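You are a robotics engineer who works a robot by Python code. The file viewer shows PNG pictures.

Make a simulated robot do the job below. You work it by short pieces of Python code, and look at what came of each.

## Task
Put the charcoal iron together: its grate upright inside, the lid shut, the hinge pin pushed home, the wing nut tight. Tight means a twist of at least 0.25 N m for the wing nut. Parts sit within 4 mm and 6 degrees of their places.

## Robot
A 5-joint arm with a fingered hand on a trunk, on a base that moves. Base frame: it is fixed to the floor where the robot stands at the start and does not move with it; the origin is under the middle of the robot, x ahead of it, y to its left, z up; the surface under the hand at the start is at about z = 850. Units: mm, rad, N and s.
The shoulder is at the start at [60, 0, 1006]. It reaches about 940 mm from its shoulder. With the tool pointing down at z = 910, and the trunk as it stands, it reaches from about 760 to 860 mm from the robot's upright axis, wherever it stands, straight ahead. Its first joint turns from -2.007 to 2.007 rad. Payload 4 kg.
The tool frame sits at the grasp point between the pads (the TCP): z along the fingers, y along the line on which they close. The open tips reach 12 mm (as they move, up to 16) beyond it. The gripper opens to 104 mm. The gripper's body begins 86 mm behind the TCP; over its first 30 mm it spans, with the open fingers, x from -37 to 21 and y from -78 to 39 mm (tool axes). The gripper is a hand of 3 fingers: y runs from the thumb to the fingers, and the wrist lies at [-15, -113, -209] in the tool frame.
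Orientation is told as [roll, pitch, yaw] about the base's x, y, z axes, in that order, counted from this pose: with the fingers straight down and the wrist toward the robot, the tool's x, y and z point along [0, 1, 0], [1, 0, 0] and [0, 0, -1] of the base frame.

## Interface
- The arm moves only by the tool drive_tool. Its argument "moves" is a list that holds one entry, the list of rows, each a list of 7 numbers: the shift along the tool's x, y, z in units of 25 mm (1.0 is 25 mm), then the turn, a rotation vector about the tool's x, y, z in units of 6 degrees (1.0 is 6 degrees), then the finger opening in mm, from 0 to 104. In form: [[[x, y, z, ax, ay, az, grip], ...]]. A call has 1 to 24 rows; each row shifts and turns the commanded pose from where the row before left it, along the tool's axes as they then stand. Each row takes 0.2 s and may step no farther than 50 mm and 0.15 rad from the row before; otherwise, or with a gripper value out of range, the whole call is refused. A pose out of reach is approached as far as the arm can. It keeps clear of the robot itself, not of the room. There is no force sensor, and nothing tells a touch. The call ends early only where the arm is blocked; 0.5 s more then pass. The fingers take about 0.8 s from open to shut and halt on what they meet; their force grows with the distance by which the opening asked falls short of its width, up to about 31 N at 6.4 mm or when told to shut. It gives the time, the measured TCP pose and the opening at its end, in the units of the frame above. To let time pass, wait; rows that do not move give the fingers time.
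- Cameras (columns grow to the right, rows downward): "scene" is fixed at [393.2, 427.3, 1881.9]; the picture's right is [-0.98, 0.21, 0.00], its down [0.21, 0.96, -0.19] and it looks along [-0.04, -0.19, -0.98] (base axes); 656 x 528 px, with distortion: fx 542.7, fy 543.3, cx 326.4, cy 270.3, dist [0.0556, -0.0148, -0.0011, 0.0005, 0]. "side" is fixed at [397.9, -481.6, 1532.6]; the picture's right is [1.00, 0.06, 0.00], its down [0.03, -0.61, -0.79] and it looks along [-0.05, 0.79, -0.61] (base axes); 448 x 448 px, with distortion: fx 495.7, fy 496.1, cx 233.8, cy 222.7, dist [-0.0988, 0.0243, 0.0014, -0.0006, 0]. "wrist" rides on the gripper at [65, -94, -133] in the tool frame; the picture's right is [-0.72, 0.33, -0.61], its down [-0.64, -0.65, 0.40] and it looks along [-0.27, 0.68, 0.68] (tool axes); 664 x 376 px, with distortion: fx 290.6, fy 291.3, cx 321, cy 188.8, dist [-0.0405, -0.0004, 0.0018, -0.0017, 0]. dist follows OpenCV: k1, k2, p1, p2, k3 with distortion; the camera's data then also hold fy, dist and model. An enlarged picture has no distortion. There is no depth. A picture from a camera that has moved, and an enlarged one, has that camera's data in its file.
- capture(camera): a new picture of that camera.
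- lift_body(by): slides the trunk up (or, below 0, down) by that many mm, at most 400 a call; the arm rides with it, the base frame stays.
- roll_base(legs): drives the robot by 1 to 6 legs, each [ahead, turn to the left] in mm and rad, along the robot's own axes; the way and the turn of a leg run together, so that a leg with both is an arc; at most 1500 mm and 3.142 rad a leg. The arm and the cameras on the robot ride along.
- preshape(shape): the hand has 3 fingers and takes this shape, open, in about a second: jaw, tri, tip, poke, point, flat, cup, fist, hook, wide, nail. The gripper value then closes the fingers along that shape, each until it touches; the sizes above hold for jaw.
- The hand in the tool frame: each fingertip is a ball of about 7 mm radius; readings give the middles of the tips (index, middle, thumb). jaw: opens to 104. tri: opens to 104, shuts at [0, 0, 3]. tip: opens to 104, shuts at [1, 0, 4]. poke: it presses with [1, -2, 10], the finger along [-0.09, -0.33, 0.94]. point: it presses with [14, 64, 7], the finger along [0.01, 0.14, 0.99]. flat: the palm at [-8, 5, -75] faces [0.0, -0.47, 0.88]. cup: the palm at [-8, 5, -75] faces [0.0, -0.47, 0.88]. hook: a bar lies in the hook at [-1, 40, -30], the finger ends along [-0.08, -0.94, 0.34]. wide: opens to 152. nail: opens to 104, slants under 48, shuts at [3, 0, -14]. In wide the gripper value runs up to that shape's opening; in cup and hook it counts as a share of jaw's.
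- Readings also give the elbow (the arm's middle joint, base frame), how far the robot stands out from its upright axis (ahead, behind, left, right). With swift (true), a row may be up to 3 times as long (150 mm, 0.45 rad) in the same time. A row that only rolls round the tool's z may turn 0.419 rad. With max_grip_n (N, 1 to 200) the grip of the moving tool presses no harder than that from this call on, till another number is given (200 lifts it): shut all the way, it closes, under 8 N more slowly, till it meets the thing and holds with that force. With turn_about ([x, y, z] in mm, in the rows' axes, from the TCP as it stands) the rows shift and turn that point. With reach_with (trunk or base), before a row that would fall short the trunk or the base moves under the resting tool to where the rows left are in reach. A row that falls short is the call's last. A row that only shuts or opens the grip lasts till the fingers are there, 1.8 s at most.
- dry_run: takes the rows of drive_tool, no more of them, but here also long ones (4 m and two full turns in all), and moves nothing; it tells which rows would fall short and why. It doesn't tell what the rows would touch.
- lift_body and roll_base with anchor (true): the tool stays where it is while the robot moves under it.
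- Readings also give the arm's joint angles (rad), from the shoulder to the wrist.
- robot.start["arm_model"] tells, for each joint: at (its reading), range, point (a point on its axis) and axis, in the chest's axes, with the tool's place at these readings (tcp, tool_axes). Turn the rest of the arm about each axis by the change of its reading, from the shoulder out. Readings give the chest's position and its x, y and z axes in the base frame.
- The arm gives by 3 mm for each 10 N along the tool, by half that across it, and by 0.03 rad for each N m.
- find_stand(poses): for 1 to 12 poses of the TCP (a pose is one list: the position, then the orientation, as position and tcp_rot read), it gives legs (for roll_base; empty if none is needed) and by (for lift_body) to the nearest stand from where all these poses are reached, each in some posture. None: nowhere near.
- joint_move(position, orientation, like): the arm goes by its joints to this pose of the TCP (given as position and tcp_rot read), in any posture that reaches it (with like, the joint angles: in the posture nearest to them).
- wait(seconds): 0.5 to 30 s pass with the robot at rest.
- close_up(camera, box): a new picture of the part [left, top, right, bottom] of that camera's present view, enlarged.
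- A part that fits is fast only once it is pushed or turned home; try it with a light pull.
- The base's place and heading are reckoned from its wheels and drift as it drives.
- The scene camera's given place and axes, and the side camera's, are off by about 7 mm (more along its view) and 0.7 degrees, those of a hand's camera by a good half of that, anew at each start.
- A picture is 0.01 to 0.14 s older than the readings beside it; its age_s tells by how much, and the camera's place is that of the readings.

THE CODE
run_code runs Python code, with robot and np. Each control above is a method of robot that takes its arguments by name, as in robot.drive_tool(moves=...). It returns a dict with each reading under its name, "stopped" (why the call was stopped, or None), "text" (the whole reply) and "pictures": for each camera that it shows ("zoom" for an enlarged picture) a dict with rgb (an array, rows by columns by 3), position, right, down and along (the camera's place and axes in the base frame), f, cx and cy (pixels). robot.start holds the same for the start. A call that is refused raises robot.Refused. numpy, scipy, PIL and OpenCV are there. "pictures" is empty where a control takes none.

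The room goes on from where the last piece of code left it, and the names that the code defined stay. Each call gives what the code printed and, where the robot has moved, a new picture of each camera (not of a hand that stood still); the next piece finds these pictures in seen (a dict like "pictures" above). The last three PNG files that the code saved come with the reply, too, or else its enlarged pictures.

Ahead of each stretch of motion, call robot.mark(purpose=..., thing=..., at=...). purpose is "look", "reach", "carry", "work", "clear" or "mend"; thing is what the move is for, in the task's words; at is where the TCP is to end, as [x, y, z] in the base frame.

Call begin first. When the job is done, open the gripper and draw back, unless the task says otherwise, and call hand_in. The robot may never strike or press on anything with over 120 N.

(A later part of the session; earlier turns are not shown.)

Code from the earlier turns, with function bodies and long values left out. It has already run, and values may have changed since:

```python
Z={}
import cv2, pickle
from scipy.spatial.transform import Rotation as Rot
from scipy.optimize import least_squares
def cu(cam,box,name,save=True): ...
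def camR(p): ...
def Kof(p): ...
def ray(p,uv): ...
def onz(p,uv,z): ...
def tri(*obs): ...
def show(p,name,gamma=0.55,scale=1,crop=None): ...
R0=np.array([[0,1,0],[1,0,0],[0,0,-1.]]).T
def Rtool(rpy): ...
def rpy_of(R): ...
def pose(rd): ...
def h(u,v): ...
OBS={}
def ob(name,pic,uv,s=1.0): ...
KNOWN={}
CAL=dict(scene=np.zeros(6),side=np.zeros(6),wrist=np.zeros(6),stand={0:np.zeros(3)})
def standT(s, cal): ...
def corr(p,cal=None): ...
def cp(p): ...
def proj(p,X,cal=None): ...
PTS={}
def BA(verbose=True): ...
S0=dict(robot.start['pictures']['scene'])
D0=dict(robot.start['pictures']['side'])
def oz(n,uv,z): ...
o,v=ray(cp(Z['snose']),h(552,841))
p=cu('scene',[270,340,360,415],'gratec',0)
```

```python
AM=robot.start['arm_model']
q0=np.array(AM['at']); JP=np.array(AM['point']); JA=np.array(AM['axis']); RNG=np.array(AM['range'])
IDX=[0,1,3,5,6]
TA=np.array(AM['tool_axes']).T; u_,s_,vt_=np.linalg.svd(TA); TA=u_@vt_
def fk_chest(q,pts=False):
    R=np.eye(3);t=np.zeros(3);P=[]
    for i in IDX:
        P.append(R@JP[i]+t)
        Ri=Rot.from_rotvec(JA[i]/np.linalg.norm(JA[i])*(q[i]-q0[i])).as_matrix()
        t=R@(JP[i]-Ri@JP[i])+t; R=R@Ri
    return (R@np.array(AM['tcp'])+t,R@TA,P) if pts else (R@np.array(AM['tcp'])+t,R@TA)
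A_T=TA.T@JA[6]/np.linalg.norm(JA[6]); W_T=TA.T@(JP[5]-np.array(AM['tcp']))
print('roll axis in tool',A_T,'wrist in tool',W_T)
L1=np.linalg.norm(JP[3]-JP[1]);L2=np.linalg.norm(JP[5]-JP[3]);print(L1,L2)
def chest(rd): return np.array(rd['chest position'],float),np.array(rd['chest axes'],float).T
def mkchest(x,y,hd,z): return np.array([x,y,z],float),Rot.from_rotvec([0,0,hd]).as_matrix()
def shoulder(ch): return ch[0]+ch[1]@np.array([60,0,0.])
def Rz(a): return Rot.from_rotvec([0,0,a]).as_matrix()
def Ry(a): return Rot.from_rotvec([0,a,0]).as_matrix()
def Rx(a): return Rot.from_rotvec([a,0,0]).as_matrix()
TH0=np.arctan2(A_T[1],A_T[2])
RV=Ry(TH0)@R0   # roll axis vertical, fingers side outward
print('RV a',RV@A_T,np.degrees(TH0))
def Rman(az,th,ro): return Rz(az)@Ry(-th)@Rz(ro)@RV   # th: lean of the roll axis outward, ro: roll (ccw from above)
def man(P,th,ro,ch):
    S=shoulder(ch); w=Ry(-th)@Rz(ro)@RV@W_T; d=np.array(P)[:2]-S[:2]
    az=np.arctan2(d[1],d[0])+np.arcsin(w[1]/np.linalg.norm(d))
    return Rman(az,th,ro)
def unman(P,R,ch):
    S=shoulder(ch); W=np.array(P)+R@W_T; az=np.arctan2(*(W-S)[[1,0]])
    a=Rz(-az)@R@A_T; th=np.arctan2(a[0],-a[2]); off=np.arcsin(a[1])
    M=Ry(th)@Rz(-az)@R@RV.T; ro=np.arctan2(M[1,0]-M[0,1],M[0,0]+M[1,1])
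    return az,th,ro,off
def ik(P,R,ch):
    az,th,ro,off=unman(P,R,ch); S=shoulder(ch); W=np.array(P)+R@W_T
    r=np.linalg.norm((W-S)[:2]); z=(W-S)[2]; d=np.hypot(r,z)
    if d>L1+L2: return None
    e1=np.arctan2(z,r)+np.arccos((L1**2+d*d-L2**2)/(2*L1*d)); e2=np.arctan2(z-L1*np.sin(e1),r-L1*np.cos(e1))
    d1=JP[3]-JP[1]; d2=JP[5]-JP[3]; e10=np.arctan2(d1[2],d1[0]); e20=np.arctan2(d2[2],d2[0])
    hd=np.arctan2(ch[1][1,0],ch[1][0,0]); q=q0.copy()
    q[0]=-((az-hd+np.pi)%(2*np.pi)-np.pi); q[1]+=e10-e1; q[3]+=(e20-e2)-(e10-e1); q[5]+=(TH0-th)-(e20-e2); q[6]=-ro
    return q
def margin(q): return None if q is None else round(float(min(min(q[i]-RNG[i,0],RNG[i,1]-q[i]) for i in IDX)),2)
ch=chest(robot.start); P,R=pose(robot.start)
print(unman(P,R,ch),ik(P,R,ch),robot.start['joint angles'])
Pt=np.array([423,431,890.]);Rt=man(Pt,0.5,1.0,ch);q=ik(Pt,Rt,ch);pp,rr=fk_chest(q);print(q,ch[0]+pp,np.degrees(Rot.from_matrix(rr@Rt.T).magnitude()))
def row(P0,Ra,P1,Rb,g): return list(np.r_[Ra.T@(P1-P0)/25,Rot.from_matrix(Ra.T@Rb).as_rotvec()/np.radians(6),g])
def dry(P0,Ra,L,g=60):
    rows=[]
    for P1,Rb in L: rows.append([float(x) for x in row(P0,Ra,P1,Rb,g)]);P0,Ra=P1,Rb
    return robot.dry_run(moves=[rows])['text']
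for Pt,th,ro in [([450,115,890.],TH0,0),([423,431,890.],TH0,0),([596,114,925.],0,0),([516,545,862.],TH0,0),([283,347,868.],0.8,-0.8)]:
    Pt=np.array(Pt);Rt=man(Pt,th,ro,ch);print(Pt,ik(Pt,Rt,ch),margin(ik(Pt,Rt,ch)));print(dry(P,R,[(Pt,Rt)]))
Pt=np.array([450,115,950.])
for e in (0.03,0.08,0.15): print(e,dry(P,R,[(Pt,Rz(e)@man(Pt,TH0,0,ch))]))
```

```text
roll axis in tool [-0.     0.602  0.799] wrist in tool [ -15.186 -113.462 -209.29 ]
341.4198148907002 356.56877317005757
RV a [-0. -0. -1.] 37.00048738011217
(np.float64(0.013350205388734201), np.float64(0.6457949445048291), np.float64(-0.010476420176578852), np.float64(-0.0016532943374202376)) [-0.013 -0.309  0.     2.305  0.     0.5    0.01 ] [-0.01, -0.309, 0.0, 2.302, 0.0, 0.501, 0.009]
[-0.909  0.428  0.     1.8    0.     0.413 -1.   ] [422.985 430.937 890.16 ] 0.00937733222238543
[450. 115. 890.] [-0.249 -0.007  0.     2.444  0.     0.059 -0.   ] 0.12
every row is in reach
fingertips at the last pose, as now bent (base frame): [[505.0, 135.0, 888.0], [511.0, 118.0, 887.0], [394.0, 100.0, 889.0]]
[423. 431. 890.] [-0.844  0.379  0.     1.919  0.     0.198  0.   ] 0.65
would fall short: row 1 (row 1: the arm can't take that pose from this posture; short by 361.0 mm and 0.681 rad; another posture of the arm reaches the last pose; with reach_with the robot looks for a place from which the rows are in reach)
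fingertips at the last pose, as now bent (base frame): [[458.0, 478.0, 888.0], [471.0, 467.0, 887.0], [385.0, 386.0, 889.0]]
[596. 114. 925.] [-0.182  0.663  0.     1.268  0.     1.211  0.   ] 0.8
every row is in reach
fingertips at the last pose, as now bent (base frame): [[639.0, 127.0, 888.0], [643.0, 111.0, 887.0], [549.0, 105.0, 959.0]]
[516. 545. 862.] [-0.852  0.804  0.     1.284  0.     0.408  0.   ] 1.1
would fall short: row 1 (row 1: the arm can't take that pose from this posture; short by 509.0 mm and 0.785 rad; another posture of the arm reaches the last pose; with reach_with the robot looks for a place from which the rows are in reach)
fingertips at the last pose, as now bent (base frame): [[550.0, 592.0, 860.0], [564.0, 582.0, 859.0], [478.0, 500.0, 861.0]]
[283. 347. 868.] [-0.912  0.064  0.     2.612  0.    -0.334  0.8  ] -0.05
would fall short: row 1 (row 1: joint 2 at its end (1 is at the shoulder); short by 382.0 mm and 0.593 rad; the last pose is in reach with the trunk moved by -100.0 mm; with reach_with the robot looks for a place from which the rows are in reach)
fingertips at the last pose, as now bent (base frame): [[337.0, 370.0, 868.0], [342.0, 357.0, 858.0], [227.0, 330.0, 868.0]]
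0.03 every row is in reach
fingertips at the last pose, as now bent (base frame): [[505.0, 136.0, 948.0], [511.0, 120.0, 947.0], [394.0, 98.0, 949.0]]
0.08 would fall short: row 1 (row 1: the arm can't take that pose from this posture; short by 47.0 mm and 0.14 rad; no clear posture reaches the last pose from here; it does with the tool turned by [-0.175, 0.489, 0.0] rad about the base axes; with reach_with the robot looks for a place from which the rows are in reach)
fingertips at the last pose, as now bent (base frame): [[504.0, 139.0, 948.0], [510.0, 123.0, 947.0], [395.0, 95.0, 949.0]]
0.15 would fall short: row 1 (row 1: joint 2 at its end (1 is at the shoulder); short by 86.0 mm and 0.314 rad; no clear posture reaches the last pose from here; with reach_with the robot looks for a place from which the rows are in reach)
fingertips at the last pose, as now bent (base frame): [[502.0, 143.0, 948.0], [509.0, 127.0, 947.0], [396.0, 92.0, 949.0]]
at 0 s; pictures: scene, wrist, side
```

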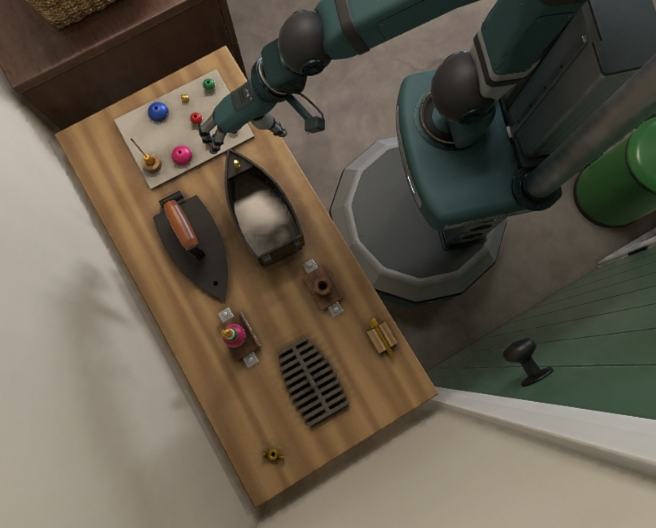

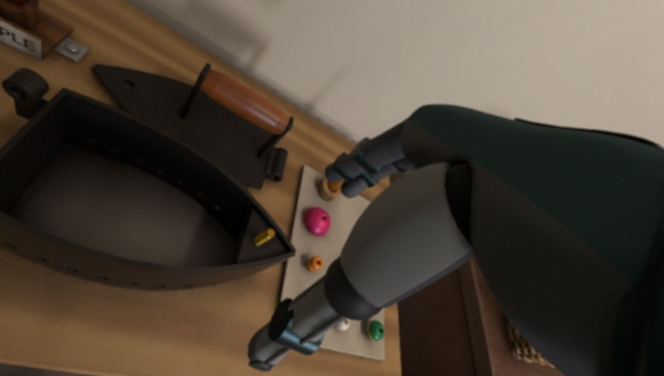

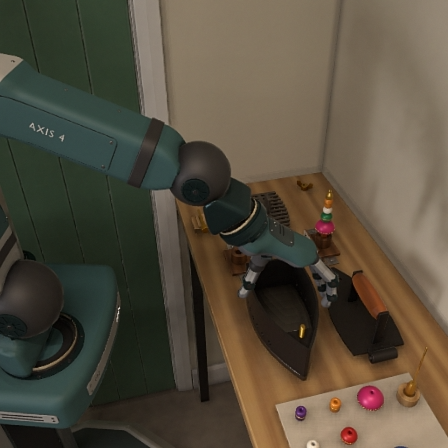

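```python
ob('tab_n','gratec',(270,234),2);ob('tab_n','sgrate',h(346,412),2)
ob('tab_f','gratec',(320,328),2);ob('tab_f','sgrate',h(311,341),2)
ob('g_rf','grate',(257,443),1.5);ob('g_rf','sgrate',h(413,316),1.5)
ob('socket','mid',(488,172),1.5);ob('socket','spin',h(765,790),3)
BA()
ANG=np.radians(16.6); U=np.array([np.cos(ANG),np.sin(ANG),0]); V=np.array([-np.sin(ANG),np.cos(ANG),0]); ZZ=np.array([0,0,1.])
def uv(P): P=np.array(P); return np.array([P@U,P@V,P[2]]).round(1)
def xy(u,v,z): return u*U+v*V+z*ZZ
def Rphi(yaw,phi): return Rz(yaw)@Rx(phi)@R0   # closing line level along yaw, fingers leaning to the left by phi
from scipy.optimize import brentq
def solve_phi(P,yaw,ch): return brentq(lambda f:unman(P,Rphi(yaw,f),ch)[3],-1.2,1.2)
H=np.radians(95)
for zc in (906,1006,1106,1206):
    c1=mkchest(0,0,H,zc); c2=mkchest(-314*np.cos(H),-314*np.sin(H),H,zc); c3=mkchest(-40*np.cos(H),-40*np.sin(H),H,zc)
    out=[]
    for nm,P,c in [('grate',xy(528,292,885),c1),('grate hi',xy(528,292,1000),c1),('place',xy(465,-15,892),c2),('pin',xy(370,252,868),c3),('pin hi',xy(370,252,960),c3)]:
        f=solve_phi(P,ANG,c); q=ik(P,Rphi(ANG,f),c); out.append((nm,round(np.degrees(f)),margin(q)))
    for nm,P,c,yw in [('hover',xy(528,292,1030),c1,ANG),('lid',xy(604,-55,924),c2,ANG),('lid2',xy(465,-10,1040),c2,ANG+np.pi),('hinge',xy(390,75,938),c3,ANG+1.57),('stud',xy(463,-113,945),c3,ANG)]:
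        q=ik(P,Rz(yw)@RV,c); out.append((nm,margin(q)))
    for nm,P,c in [('nut',xy(650,375,862),c3),('stud',xy(463,-113,945),c3),('stud hi',xy(463,-113,1000),c3)]:
        q=ik(P,man(P,TH0,0,c),c); out.append((nm,margin(q)))
    print(zc,out)
```

```text
{'scene': array([ -3.237,  -1.882,   1.548, -10.374,   1.458,  -8.478]), 'side': array([ 1.252, -1.041, -3.251, -1.668,  0.36 ,  1.925]), 'wrist': array([-2.334,  3.313,  4.166, -0.433,  3.84 , -1.401]), 'stand': {0: array([0., 0., 0.])}}
stud [476.2  24.  946.7]; bnose_in [485.   -6.8 930.7]; lid_rn [570.4  38.6 861. ]; lid_rf [660.   65.7 860.6]; lid_hole [564.6 218.6 861.3]; lid_nose [554.9 252.8 859.9]; nut [515.8 545.1 863.6]; pintip [266.9 423.4 868.2]; cr1 [266.2 357.7 862.4]; cr2 [253.4 399.  863. ]; b_rf [473.3 204.5 930.5]; b_rf_in [471.4 200.  930.4]; b_rn_in [387.8 176.3 930.1]; pink [584.1 -45.2 881.3]; blk [498.5  43.1 922.8]; board [655.7   8.1 857.2]; post_r [610.8  66.7 936.3]; post_f [581.8 162.  936.3]; tab_n [426.9 419.1 904.6]; tab_f [419.6 444.2 903.2]; g_rf [441.5 510.9 864.6]; socket [367.  268.3 881.1]; 
big: [('th0', 'nose', array([-5.1, -2.5])), ('ix0', 'nose', array([-2.3, -5.8])), ('ix0', 'wnose', array([-5.3,  2.9])), ('md0', 'slid', array([-1.1, -2.8])), ('md0', 'wnose', array([-7. , -0.3]))]
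906 [('grate', 17, 0.53), ('grate hi', 17, 0.44), ('place', 17, 0.52), ('pin', 24, 0.17), ('pin hi', 24, 0.04), ('hover', 0.11), ('lid', None), ('lid2', 0.28), ('hinge', 0.39), ('stud', 0.3), ('nut', 0.96), ('stud', 0.26), ('stud hi', 0.23)]
1006 [('grate', 17, 0.57), ('grate hi', 17, 0.51), ('place', 17, 0.57), ('pin', 24, 0.07), ('pin hi', 24, 0.16), ('hover', 0.5), ('lid', None), ('lid2', 0.35), ('hinge', 0.48), ('stud', 0.3), ('nut', 1.07), ('stud', 0.27), ('stud hi', 0.27)]
1106 [('grate', 17, 0.55), ('grate hi', 17, 0.58), ('place', 17, 0.55), ('pin', 24, 0.07), ('pin hi', 24, 0.06), ('hover', 0.76), ('lid', None), ('lid2', 0.35), ('hinge', 0.49), ('stud', 0.3), ('nut', 1.07), ('stud', 0.27), ('stud hi', 0.27)]
1206 [('grate', 17, 0.61), ('grate hi', 17, 0.54), ('place', 17, 0.6), ('pin', 24, 0.17), ('pin hi', 24, 0.07), ('hover', 0.96), ('lid', None), ('lid2', 0.35), ('hinge', 0.47), ('stud', 0.3), ('nut', 1.01), ('stud', 0.27), ('stud hi', 0.27)]
at 0 s; pictures: none, as the robot has not moved
```

```python
from scipy.interpolate import PchipInterpolator, CubicSpline
ST=dict(rd=robot.start,P=np.array([444.4,19.7,1019.5]),R=TA.copy(),g=104.,stand=0)
def brief(r):
    print({k:r.get(k) for k in ('stopped','time','position','tcp_rot','width','joint angles','robot x, y, heading','chest position')})
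def rows_of(L,P0=None,Ra=None):
    P0=ST['P'] if P0 is None else P0; Ra=ST['R'] if Ra is None else Ra; rows=[]
    for P1,Rb,g in L: rows.append([round(float(x),5) for x in row(P0,Ra,P1,Rb,g)]);P0,Ra=P1,Rb
    return rows
def path(W,step=35,rstep=0.11,ease=True,ch=None,start=None):
    """W: waypoints (P,th,ro,grip) in the reckoned frame; flowing path on the arm's five-joint manifold"""
    ch=ch or chest(ST['rd'])
    if start is None:
        az,th,ro,off=unman(ST['P'],ST['R'],ch); start=np.r_[ST['P'],th,ro,ST['g']]
    K=np.array([start]+[np.r_[w[0],w[1],w[2],w[3]] for w in W])
    d=[max(np.linalg.norm(b[:3]-a[:3])/step,np.linalg.norm(b[3:5]-a[3:5])/rstep,1e-3) for a,b in zip(K,K[1:])]
    s=np.r_[0,np.cumsum(d)]; f=PchipInterpolator(s,K)
    ss=np.linspace(0,s[-1],400); Kf=f(ss); Rs=[man(k[:3],k[3],k[4],ch) for k in Kf]
    c=np.r_[0,np.cumsum([max(np.linalg.norm(Kf[i+1,:3]-Kf[i,:3])/step,Rot.from_matrix(Rs[i].T@Rs[i+1]).magnitude()/rstep,1e-6) for i in range(399)])]
    n=max(1,int(np.ceil(c[-1])))
    if ease and n>=3:
        w=np.r_[0.5,np.ones(n-1),0.6,0.3]
    else: w=np.ones(n)
    t=np.cumsum(w)/w.sum()*c[-1]
    return [(k[:3],man(k[:3],k[3],k[4],ch),float(k[5])) for k in f(np.interp(t,c,ss))]
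def check(L,ch=None):
    ch=ch or chest(ST['rd']); m=[margin(ik(P,R,ch)) for P,R,g in L]
    print(len(L),'rows, least joint margin',None if None in m else min(m))
def drive(L,**kw):
    for i in range(0,len(L),24):
        part=L[i:i+24]; r=robot.drive_tool(moves=[rows_of(part)],**kw)
        ST.update(rd=r,P=part[-1][0].copy(),R=part[-1][1].copy(),g=part[-1][2])
        Pm,Rm=pose(r); brief(r)
        print('  meas-cmd (u,v,z)',uv(Pm-ST['P']),'rot',Rot.from_matrix(Rm@ST['R'].T).as_rotvec().round(4))
        if r['stopped']: print(r['text']); break
    return r
def dryL(L): print(robot.dry_run(moves=[rows_of(L[:24])])['text'])
TAB=(PTS['tab_n']+PTS['tab_f'])/2; print(TAB,uv(TAB))
Ph=np.array([TAB[0]-5,TAB[1]-10,1020.])
az,th,ro,off=unman(Ph,Rz(ANG)@RV,chest(ST['rd']))
L=path([(Ph,0.0,ro,44)]); check(L); dryL(L)
robot.mark(purpose='reach',thing='grate',at=Ph.round().tolist())
r=drive(L); print(r['text'])
```

```text
[423.237 431.608 903.903] [528.9 292.7 903.9]
14 rows, least joint margin 0.02
every row is in reach
fingertips at the last pose, as now bent (base frame): [[459.0, 440.0, 982.0], [464.0, 424.0, 981.0], [372.0, 408.0, 1054.0]]
{'stopped': None, 'time': 3.3, 'position': [416.9, 423.6, 1020.3], 'tcp_rot': [0.003, 0.645, 0.289], 'width': 43.7, 'joint angles': [-0.815, 0.588, 0.0, 1.121, 0.0, 1.431, 0.524], 'robot x, y, heading': [-3.0, -1.2, 0.0], 'chest position': [-0.3, -0.0, 1005.7]}
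  meas-cmd (u,v,z) [-0.7  2.3  0.3] rot [ 0.003 -0.    -0.003]
time: 3.3
position: [416.9, 423.6, 1020.3]
tcp_rot: [0.003, 0.645, 0.289]
width: 43.7
shape: jaw
fingertips: [[6.3, 29.0, 3.8], [-11.2, 28.7, 3.7], [-0.1, -28.1, 3.1]]
joint angles: [-0.815, 0.588, 0.0, 1.121, 0.0, 1.431, 0.524]
elbow: [208.7, 158.7, 1263.9]
joints allow a turn about the tool's z of: [0.0, 0.0]
trunk travel left (down, up): [-519.0, 471.0]
robot x, y, heading: [-3.0, -1.2, 0.0]
stands out: [510.0, 286.0, 506.0, 326.0]
chest position: [-0.3, -0.0, 1005.7]
chest axes: [[1.0, 0.0, 0.0001], [0.0, 1.0, -0.0001], [-0.0001, 0.0001, 1.0]]
at 3 s; pictures: scene, wrist, side
```

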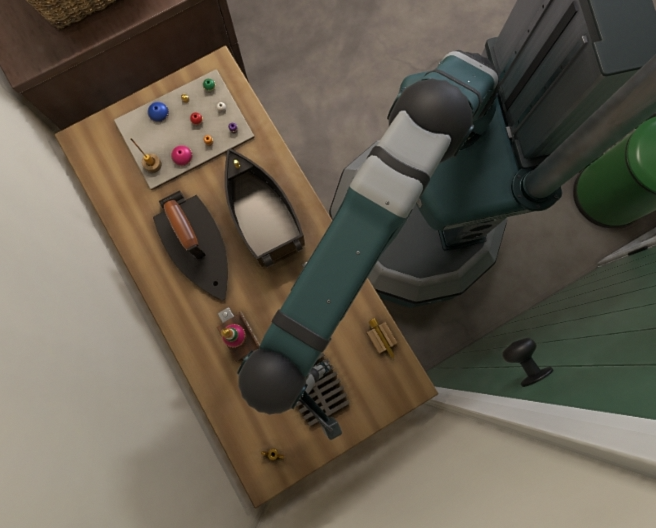

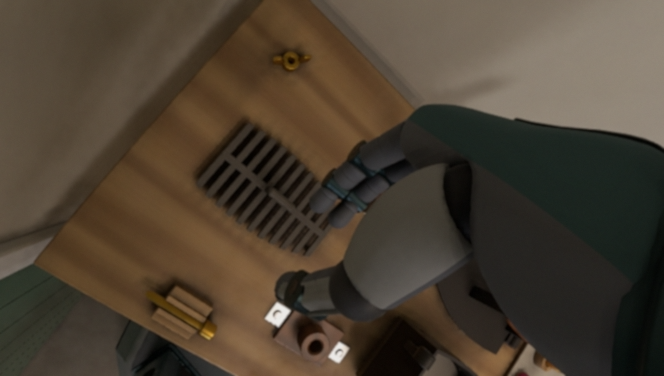

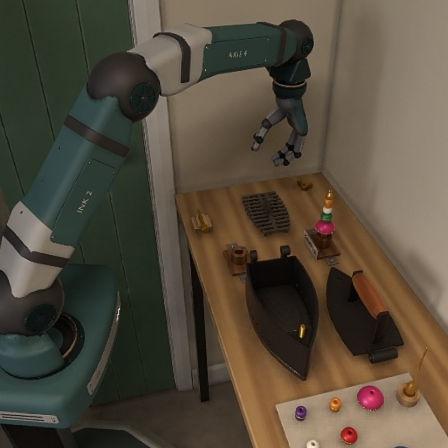

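```python
_cu=cu
def cu(cam,box,name,gamma=0.6,scale=None,save=True):
    p=_cu(cam,box,name,False); p['stand']=ST['stand']
    if save: show(p,name,gamma,scale=scale or (2 if cam=='side' else 1))
    return p
cu('side',[232,228,307,303],'shinge')
cu('side',[230,175,305,250],'sgrate2')
cu('side',[240,95,315,170],'shand1')
print({k:v for k,v in Z['shand1']['rd'].items()})
```

```text
{'stopped': None, '5.88 times; it has an f, cx and cy of its own': ''}
at 3 s; pictures: shinge.png, sgrate2.png, shand1.png
```

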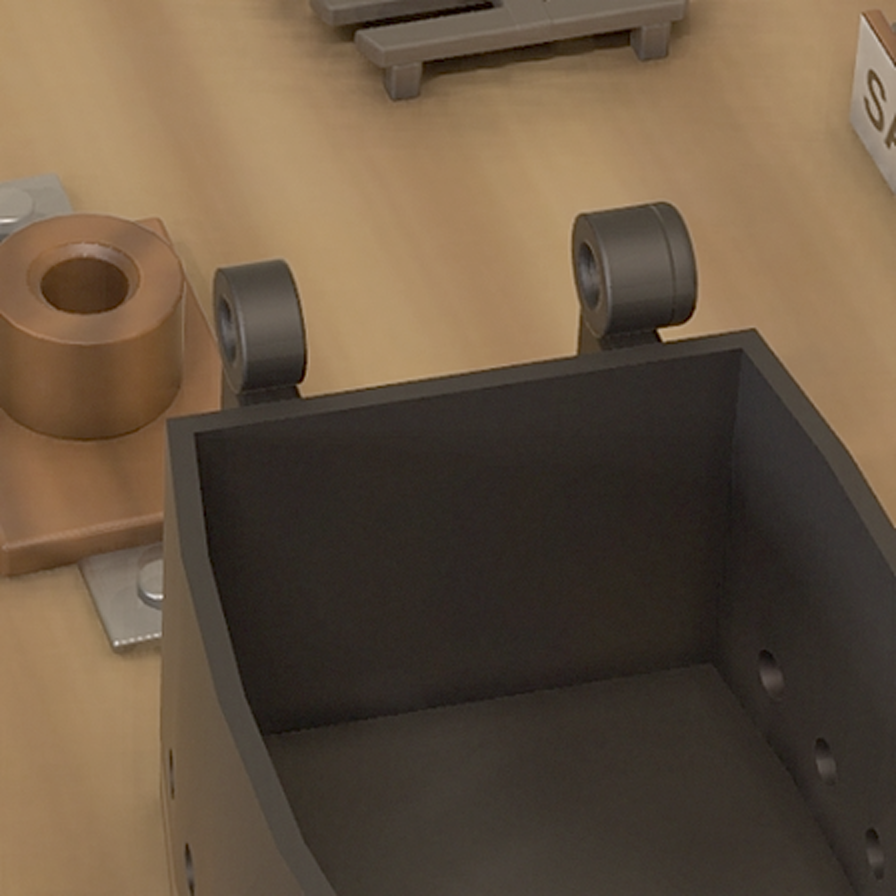

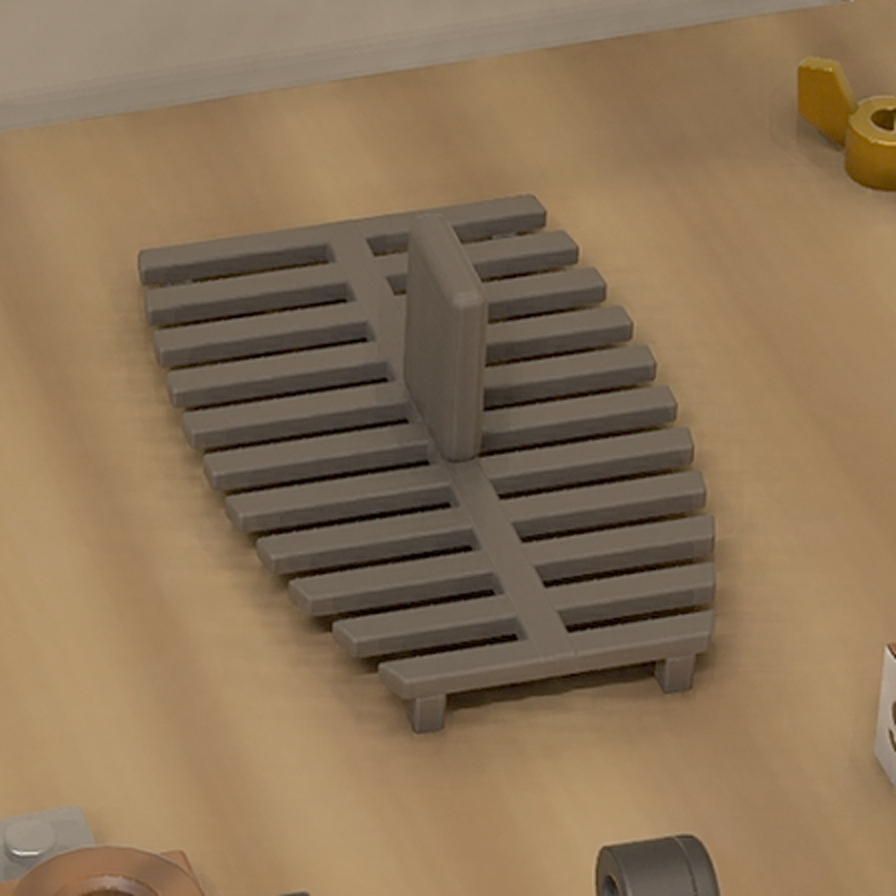

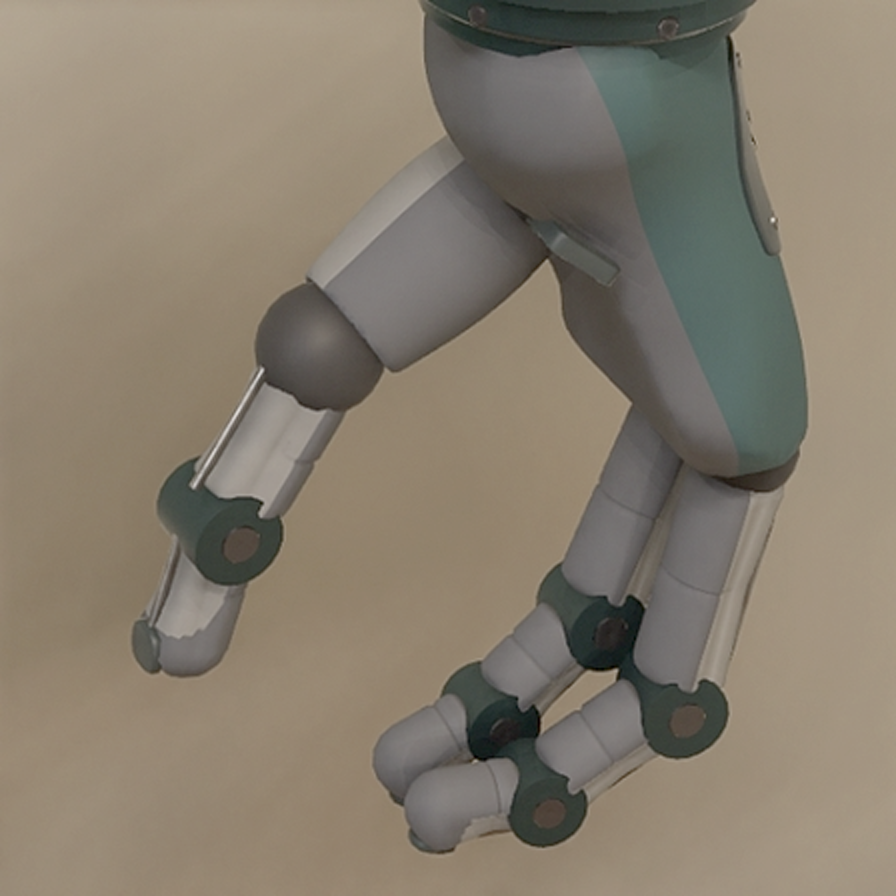

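```python
cu('wrist',[170,105,380,260],'w1grate')
cu('wrist',[135,270,360,376],'w1pin')
cu('wrist',[235,30,345,92],'w1nut')
```

```text
at 3 s; pictures: w1grate.png, w1pin.png, w1nut.png
```

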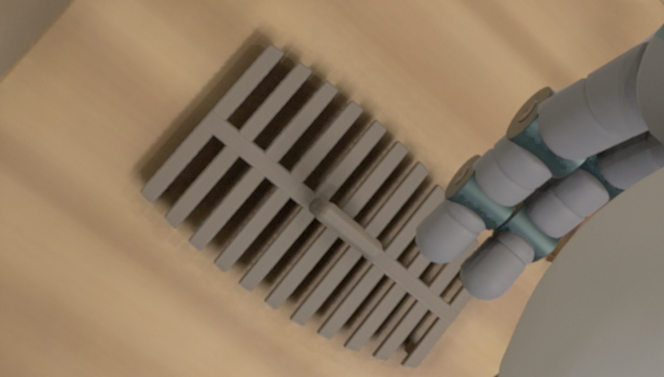

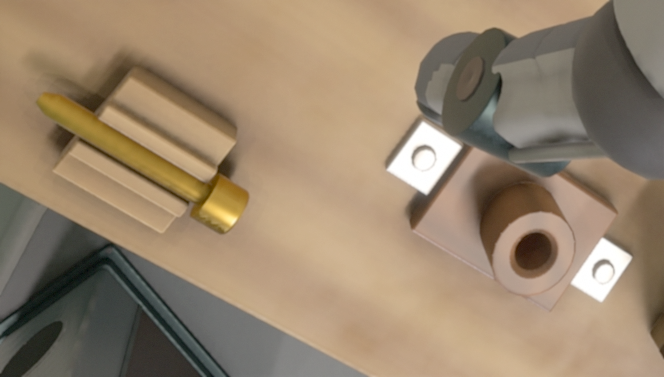

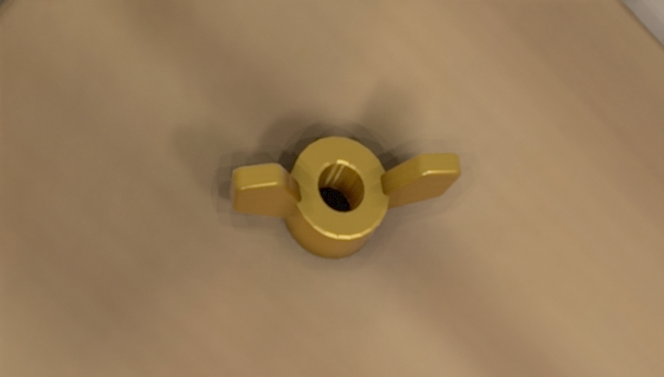

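```python
for k in Z: Z[k].setdefault('key',0.0)
for k in ['shinge','sgrate2','shand1','w1grate','w1pin','w1nut']: Z[k]['key']=ST['rd']['time']
RD={0.0:(robot.start,0),ST['rd']['time']:(ST['rd'],0)}
def cu(cam,box,name,gamma=0.6,scale=None,save=True):
    p=_cu(cam,box,name,False); p['stand']=ST['stand']; p['key']=ST['rd']['time']; RD[p['key']]=(ST['rd'],ST['stand'])
    if save: show(p,name,gamma,scale=scale or (2 if cam=='side' else 1))
    return p
CAL['key']={}
def handT(key,cal):
    rd,s=RD[key]; Rs,ts=standT(s,cal); d=cal['key'].get(key)
    if d is None: return Rs,ts
    c=np.array(rd['position'],float); Rk=Rot.from_rotvec(d[3:]/1000).as_matrix(); tk=c-Rk@c+d[:3]
    return Rs@Rk,Rs@tk+ts
def corr(p,cal=None):
    cal=cal or CAL
    if '_R' not in p: p['_R']=camR(p)
    d=cal[p['cam']]; Rc=p['_R'].T; o=np.array(p['position'],float)
    o=o+Rc@d[:3]; Rc=Rc@Rot.from_rotvec(d[3:]/1000).as_matrix()
    if p['cam']=='wrist':
        Rs,ts=handT(p['key'],cal); o=Rs@o+ts; Rc=Rs@Rc
    return o,Rc
def cp(p):
    o,Rc=corr(p); q=dict(p); q.pop('_R',None); q.update(position=o,right=Rc[:,0],down=Rc[:,1],along=Rc[:,2]); return q
def truepose(rd=None,cal=None):
    rd=rd or ST['rd']; RD.setdefault(rd['time'],(rd,ST['stand'])); Rs,ts=handT(rd['time'],cal or CAL); t,R=pose(rd); return Rs@t+ts,Rs@R
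def BA(verbose=True,only=None):
    names=[n for n in OBS if n not in KNOWN and len(OBS[n])>1]
    st=[s for s in CAL['stand'] if s!=0]
    keys=sorted({Z[a]['key'] for n in OBS for a,_,_ in OBS[n] if Z[a]['cam']=='wrist'}|{KNOWN[n][0]['time'] for n in KNOWN})
    X0=[PTS[n] if n in PTS else tri(*[(cp(Z[a]),uv_) for a,uv_,s in OBS[n]])[0] for n in names]
    x0=np.r_[CAL['scene'],CAL['side'],CAL['wrist'],np.ravel([CAL['stand'][s] for s in st]),np.ravel([CAL['key'].get(k,np.zeros(6)) for k in keys]),np.ravel(X0)]
    n1=18+3*len(st); n0=n1+6*len(keys)
    def un(x):
        cal=dict(scene=x[:6],side=x[6:12],wrist=x[12:18],stand={0:np.zeros(3)},key={})
        for i,s in enumerate(st): cal['stand'][s]=x[18+3*i:21+3*i]
        for i,k in enumerate(keys): cal['key'][k]=x[n1+6*i:n1+6*i+6]
        return cal,dict(zip(names,x[n0:].reshape(-1,3)))
    by={}
    for n in list(names)+list(KNOWN):
        for a,uv_,s in OBS.get(n,[]): by.setdefault(a,[]).append((n,uv_,s))
    by={a:([t[0] for t in l],np.array([t[1] for t in l],float),np.array([t[2] for t in l],float)[:,None]) for a,l in by.items()}
    def f(x,det=False):
        cal,P=un(x); r=[];D=[]
        for n,(rd,pt,s) in KNOWN.items():
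            t,R=truepose(rd,cal); P[n]=t+R@np.array(pt)
        for a,(ns,uvs,ss) in by.items():
            e=proj(Z[a],np.array([P[n] for n in ns]),cal)-uvs; r.append((e/ss).ravel())
            if det: D+=[(n,a,e_,s_[0]) for n,e_,s_ in zip(ns,e,ss)]
        r+= [x[:6]/[5,5,8,9,9,9],x[6:12]/[5,5,8,9,9,9],x[12:18]/[3,3,4,5,5,5]]
        for i,s in enumerate(st): r.append(x[18+3*i:21+3*i]/[15,15,30])
        for k in keys: r.append(cal['key'][k]/[.5,.5,.5,2,2,2])
        return D if det else np.concatenate(r)
    s=least_squares(f,x0,loss='soft_l1',f_scale=2,max_nfev=25); cal,P=un(s.x); CAL.update(cal); PTS.update(P)
    if verbose:
        print({k:CAL[k] for k in ('scene','side','wrist','stand')}); print({k:v.round(1) for k,v in list(CAL['key'].items())[-4:]})
        for n in P:
            if only is None or n in only: print(n,uv(P[n]),end='; ')
        print('\nbig:',[(n,a,e.round(1)) for n,a,e,s_ in f(s.x,True) if np.abs(e).max()>1.8*s_])
def tip(name,i,*obs):
    KNOWN[name]=(ST['rd'],ST['rd']['fingertips'][i],ST['stand']); RD[ST['rd']['time']]=(ST['rd'],ST['stand'])
    for o in obs: ob(name,*o)
tip('ix1',0,('w1grate',(443,236),3),('shand1',h(414,758),2.5)); tip('md1',1,('w1grate',(487,273),3),('shand1',h(446,808),2.5)); tip('th1',2,('shand1',h(196,636),2.5))
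ob('nut','w1nut',(341,186),2); ob('tab_n','w1grate',(376,248),2); ob('tab_f','w1grate',(318,206),2); ob('g_rf','w1grate',(270,46),1.5)
ob('g_rn','grate',(396,362),1.5);ob('g_rn','sgrate2',h(140,252),1.5);ob('g_rn','w1grate',(142,192),1.5)
ob('socket','w1pin',(534,252),1.5); ob('socket','shinge',h(84,275),2)
ob('scrA','mid',(439,96.5));ob('scrA','w1pin',(603,271));ob('scrB','mid',(538.5,263));ob('scrB','w1pin',(424,158));ob('scrB','sgrate2',h(29,833),1.5)
ob('cr1','w1pin',(164,233),1.5);ob('cr2','w1pin',(53,171),1.5);ob('pintip','w1pin',(40,101),3)
ob('b_rf','shinge',h(755,328));ob('b_rf_in','shinge',h(742,348));ob('b_rn_in','shinge',h(195,432))
ob('b_rn','shinge',h(167,419));ob('b_rn','hinge',(457,213))
BA()
```

```text
{'scene': array([ -3.355,  -3.03 ,  -2.07 , -12.478,   2.197,  -7.841]), 'side': array([-0.015,  2.657, -6.646,  1.599,  1.267,  1.811]), 'wrist': array([-2.526,  4.696,  4.576, -0.109,  1.63 ,  1.693]), 'stand': {0: array([0., 0., 0.])}}
{0.0: array([ 0. ,  0.1,  0.2, -0.2, -0.7, -0.4]), 3.3: array([-0. , -0. , -0.2,  0.1,  0.4,  0.1])}
stud [ 463.1 -113.6  944.6]; bnose_in [ 462.6 -145.8  928.5]; lid_rn [ 558.  -126.4  858.6]; lid_rf [ 652.1 -126.1  858.3]; lid_hole [604.3  48.7 859.6]; lid_nose [604.8  84.4 858.2]; nut [651.3 376.9 863.1]; pintip [376.4 331.3 867.3]; cr1 [356.9 268.  861.3]; cr2 [356.4 311.9 861.8]; b_rf [512.3  61.2 929.2]; b_rf_in [509.   57.5 929. ]; b_rn_in [421.8  58.7 928.8]; pink [ 547.1 -211.1  878.7]; blk [ 490.1 -101.5  920.7]; board [ 631.4 -180.3  854.7]; post_r [ 605.  -111.1  934.4]; post_f [604.5 -11.  934.6]; tab_n [529.6 281.4 903.3]; tab_f [529.6 308.1 901.5]; g_rf [569.7 365.4 863.7]; socket [428.2 153.2 879.7]; g_rn [487.6 364.3 863.8]; scrA [429.8 103.5 854.4]; scrB [426.6 203.1 855.7]; b_rn [418.5  62.6 928.8]; 
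big: [('md0', 'slid', array([-1., -9.])), ('tab_f', 'w1grate', array([5.1, 1.9]))]
at 3 s; pictures: none, as the robot has not moved
```

```python
robot.mark(purpose='reach',thing='grate',at=np.round(ST['P']).tolist())
r=robot.roll_base(legs=[[0,float(H)]],anchor=True); print(r['text'])
ST['rd']=r; ST['stand']=1; CAL['stand'][1]=np.zeros(3)
Pm,Rm=pose(r); print(unman(Pm,Rm,chest(r)))
```

```text
time: 16.8
position: [421.2, 419.0, 1020.3]
tcp_rot: [-0.001, 0.649, 0.284]
width: 44.2
shape: jaw
fingertips: [[6.3, 29.0, 3.8], [-11.2, 28.7, 3.7], [0.4, -29.9, 2.9]]
joint angles: [0.997, 0.627, 0.0, 1.058, 0.0, 1.461, 0.367]
elbow: [175.8, 196.7, 1260.5]
trunk travel left (down, up): [-519.0, 471.0]
robot x, y, heading: [-2.3, -1.2, 1.638]
stands out: [469.0, 286.0, 326.0, 545.0]
chest position: [-0.2, -0.1, 1005.7]
chest axes: [[-0.0775, 0.997, 0.0001], [-0.997, -0.0775, 0.0], [0.0, -0.0001, 1.0]]
(np.float64(0.6521718552333371), np.float64(-0.0032980136063790063), np.float64(-0.36756806570291983), np.float64(0.00039569375994177636))
at 17 s; pictures: scene, wrist, side
```

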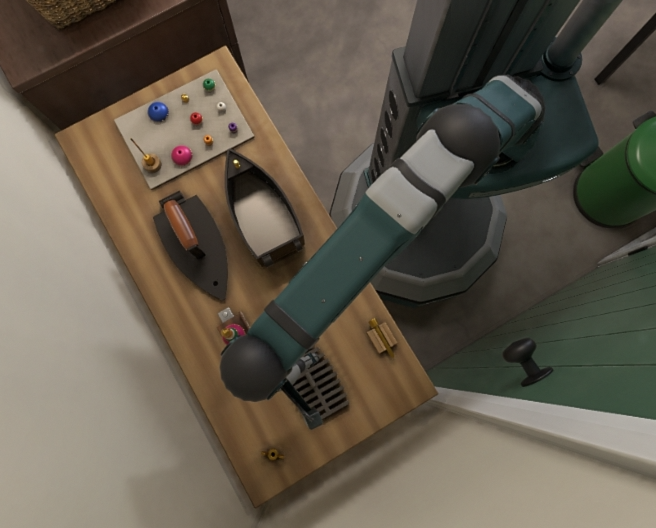

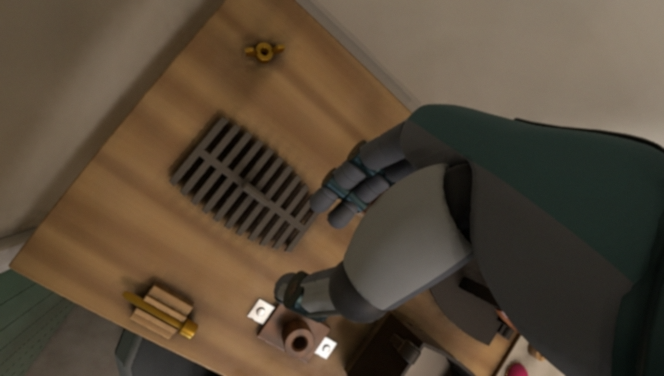

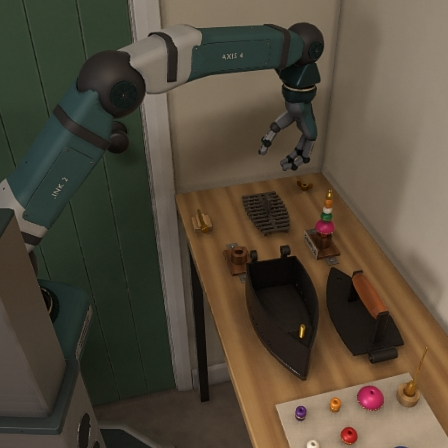

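```python
cu('wrist',[150,100,360,255],'w2grate')
cu('wrist',[115,270,345,376],'w2pin')
cu('side',[248,100,323,175],'shand2')
p=cu('wrist',[210,20,320,82],'w2nut',save=False)
a=cv2.cvtColor(Z['w1nut']['rgb'],cv2.COLOR_RGB2GRAY); b=cv2.cvtColor(p['rgb'],cv2.COLOR_RGB2GRAY)
m=cv2.matchTemplate(b,a[186-45:186+46,341-45:341+46],cv2.TM_CCOEFF_NORMED); _,mx,_,loc=cv2.minMaxLoc(m); print(mx,np.array(loc)+45)
```

```text
0.9384083151817322 [331 192]
at 17 s; pictures: w2grate.png, w2pin.png, shand2.png
```

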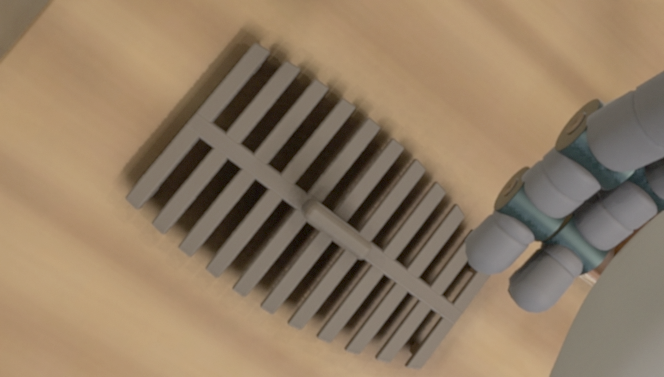

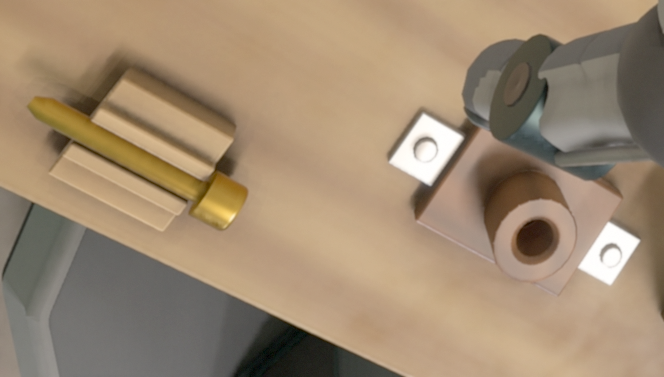

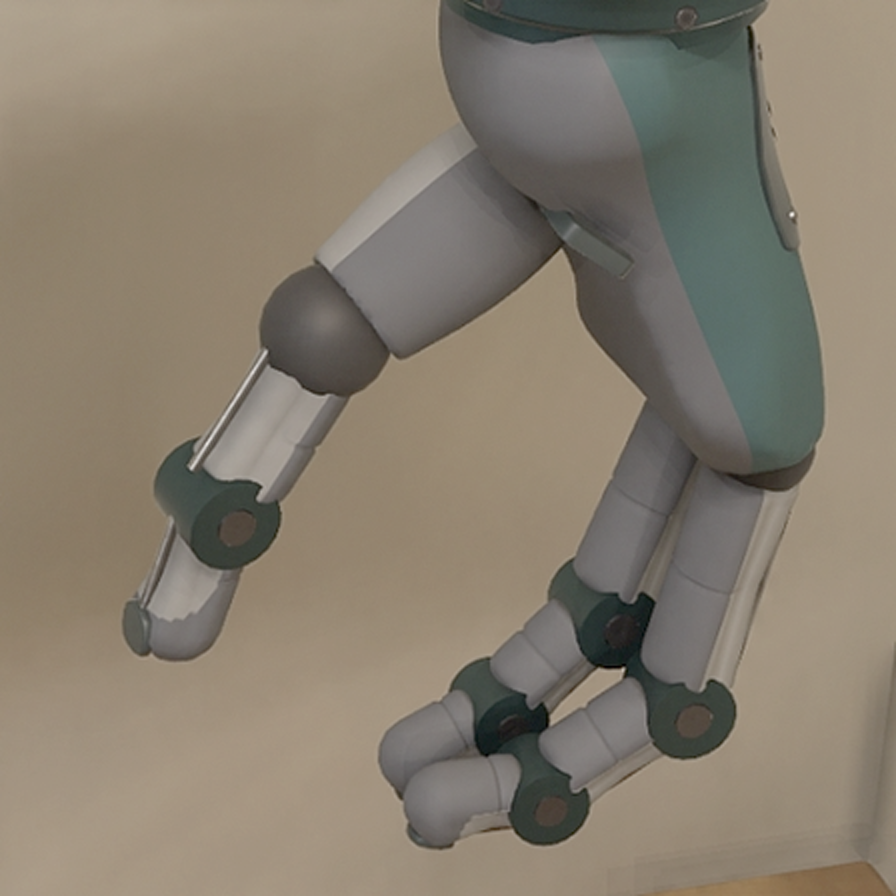

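```python
tip('ix2',0,('w2grate',(493,246),3),('shand2',h(419,755),2.5)); tip('md2',1,('w2grate',(535,284),3),('shand2',h(445,803),2.5)); tip('th2',2,('shand2',h(184,619),2.5))
ob('nut','w2nut',(331,192),2); ob('tab_n','w2grate',(362,251),2.5); ob('tab_f','w2grate',(310,207),2.5); ob('g_rf','w2grate',(254,44),1.5);ob('g_rn','w2grate',(127,198),1.5)
ob('socket','w2pin',(535,239),1.5);ob('scrA','w2pin',(611,256));ob('scrB','w2pin',(426,150));ob('cr1','w2pin',(163,230),1.5);ob('cr2','w2pin',(49,173),1.5);ob('pintip','w2pin',(30,105),3)
CAL['stand'][1]=np.array([12,-14,-35.])
BA()
def toR(P,R=None):  # true frame -> reckoned frame of the present stand
    Rs,ts=standT(ST['stand'],CAL); return Rs.T@(np.array(P)-ts) if R is None else (Rs.T@(np.array(P)-ts),Rs.T@R)
def dyaw(): return CAL['stand'][ST['stand']][2]/1000
print(truepose()[0],uv(truepose()[0]))
gz=863.7
gc=[uv(oz('grate',p_,gz)) for p_ in [(145,183),(246,129),(396,362),(257,443)]]; print(gc)
sp=[uv(oz('gratec',p_,gz)) for p_ in [(165,30),(425,505)]]; print(sp)
print([uv(oz('gratec',p_,902.5)) for p_ in [(268,227),(323,335),(275,270),(297,260)]])
print('floor corner',uv(tri((cp(Z['shinge']),h(714,664)),(cp(Z['whinge']),(229,188)))[0]))
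print('body in',[uv(oz('body',p_,928.8)) for p_ in [(212,41),(205,150),(211,235),(268,362),(318,436),(482,354),(445,245),(408,185)]])
```

```text
{'scene': array([ -3.303,  -3.832,  -1.717, -13.326,   2.691,  -8.137]), 'side': array([-0.396,  4.224, -6.388,  3.251,  1.09 ,  1.611]), 'wrist': array([-3.092,  5.275,  4.626,  0.253,  1.042,  2.078]), 'stand': {0: array([0., 0., 0.]), 1: array([  5.132, -13.572, -28.069])}}
{0.0: array([-0. ,  0. ,  0.4,  0.1, -1. , -0.6]), 3.3: array([-0. ,  0.1,  0. , -0.1, -0.8,  0.5]), 16.8: array([ 0. , -0. , -0.4,  0.2,  1.5, -0.1])}
stud [ 462.6 -113.3  944.1]; bnose_in [ 462.2 -145.5  928. ]; lid_rn [ 557.6 -126.   858.2]; lid_rf [ 651.6 -125.6  858. ]; lid_hole [603.8  49.1 859.4]; lid_nose [604.2  84.8 858.2]; nut [650.8 377.1 863.6]; pintip [375.8 331.6 867.7]; cr1 [356.4 268.3 861.4]; cr2 [355.9 312.2 862. ]; b_rf [511.8  61.5 929. ]; b_rf_in [508.5  57.8 928.8]; b_rn_in [421.4  59.  928.6]; pink [ 546.7 -210.7  878.2]; blk [ 489.6 -101.2  920.2]; board [ 631.  -179.8  854.3]; post_r [ 604.6 -110.8  934. ]; post_f [604.  -10.7 934.3]; tab_n [529.  281.7 903.5]; tab_f [529.1 308.4 901.7]; g_rf [569.  365.8 864.1]; socket [427.7 153.5 879.8]; g_rn [487.2 364.6 864.2]; scrA [429.4 104.  854.9]; scrB [426.2 203.3 855.8]; b_rn [418.   62.9 928.6]; 
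big: [('md0', 'slid', array([  0.7, -10.1])), ('tab_f', 'w1grate', array([5.4, 1.5])), ('ix2', 'w2grate', array([-5.4,  1.5]))]
[ 432.507  406.979 1019.892] [ 530.8  266.5 1019.9]
[array([558.3, 221.4, 863.7]), array([498.5, 221.9, 863.7]), array([487. , 364.6, 863.7]), array([569.1, 365.9, 863.7])]
[array([529.5, 221.1, 863.7]), array([527.5, 360.6, 863.7])]
[array([528.6, 279.6, 902.5]), array([529.1, 309.6, 902.5]), array([532.1, 289.9, 902.5]), array([526.1, 290.3, 902.5])]
floor corner [509.1  57.8 860.9]
body in [array([ 463.1, -144.6,  928.8]), array([491.4, -95.9, 928.8]), array([508.2, -55.9, 928.8]), array([512.7,  13.5, 928.8]), array([508.3,  57.1, 928.8]), array([421. ,  58.9, 928.8]), array([411.1,   2.4, 928.8]), array([412.8, -32.9, 928.8])]
at 17 s; pictures: none, as the robot has not moved
```

```python
def resync():
    rd=ST['rd']; ch=chest(rd); P,R=pose(rd); az,th,ro,off=unman(P,R,ch); ST['P']=P; ST['R']=man(P,th,ro,ch)
def wp(Ptrue,Rtrue,g):
    P,R=toR(Ptrue,Rtrue); az,th,ro,off=unman(P,R,chest(ST['rd']))
    if abs(off)>0.01: print('off manifold',round(off,3))
    return (P,th,ro,g)
def levelR(Ptrue,yaw):
    f=solve_phi(toR(Ptrue),yaw-dyaw(),chest(ST['rd'])); return Rphi(yaw,f),f
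resync()
GY=np.radians(17.4); G=xy(528.6,294.7,889)
RG,f=levelR(G,GY); print(np.degrees(f))
G1=G+np.array([0,0,45.])-8*V; R1,_=levelR(G1,GY)
L=path([wp(G1,R1,36),wp(G,RG,34)],step=22,rstep=0.1); check(L); dryL(L)
robot.mark(purpose='reach',thing='grate',at=toR(G).round().tolist())
r=drive(L)
cu('wrist',[230,150,420,330],'w3'); cu('side',[230,160,305,235],'s3'); cu('scene',[270,335,360,410],'c3')
```

```text
16.717014385955288
12 rows, least joint margin 0.57
every row is in reach
fingertips at the last pose, as now bent (base frame): [[436.0, 461.0, 887.0], [441.0, 446.0, 882.0], [382.0, 436.0, 886.0]]
{'stopped': None, 'time': 19.5, 'position': [410.7, 445.4, 889.2], 'tcp_rot': [0.289, 0.004, 0.333], 'width': 34.8, 'joint angles': [0.951, 0.367, 0.0, 1.986, 0.0, 0.093, 0.463], 'robot x, y, heading': [-2.3, -1.2, 1.638], 'chest position': [-0.1, -0.0, 1005.7]}
  meas-cmd (u,v,z) [0.4 0.1 0.2] rot [-0.004  0.003  0.001]
at 20 s; pictures: scene, wrist, side, w3.png, s3.png, c3.png
```

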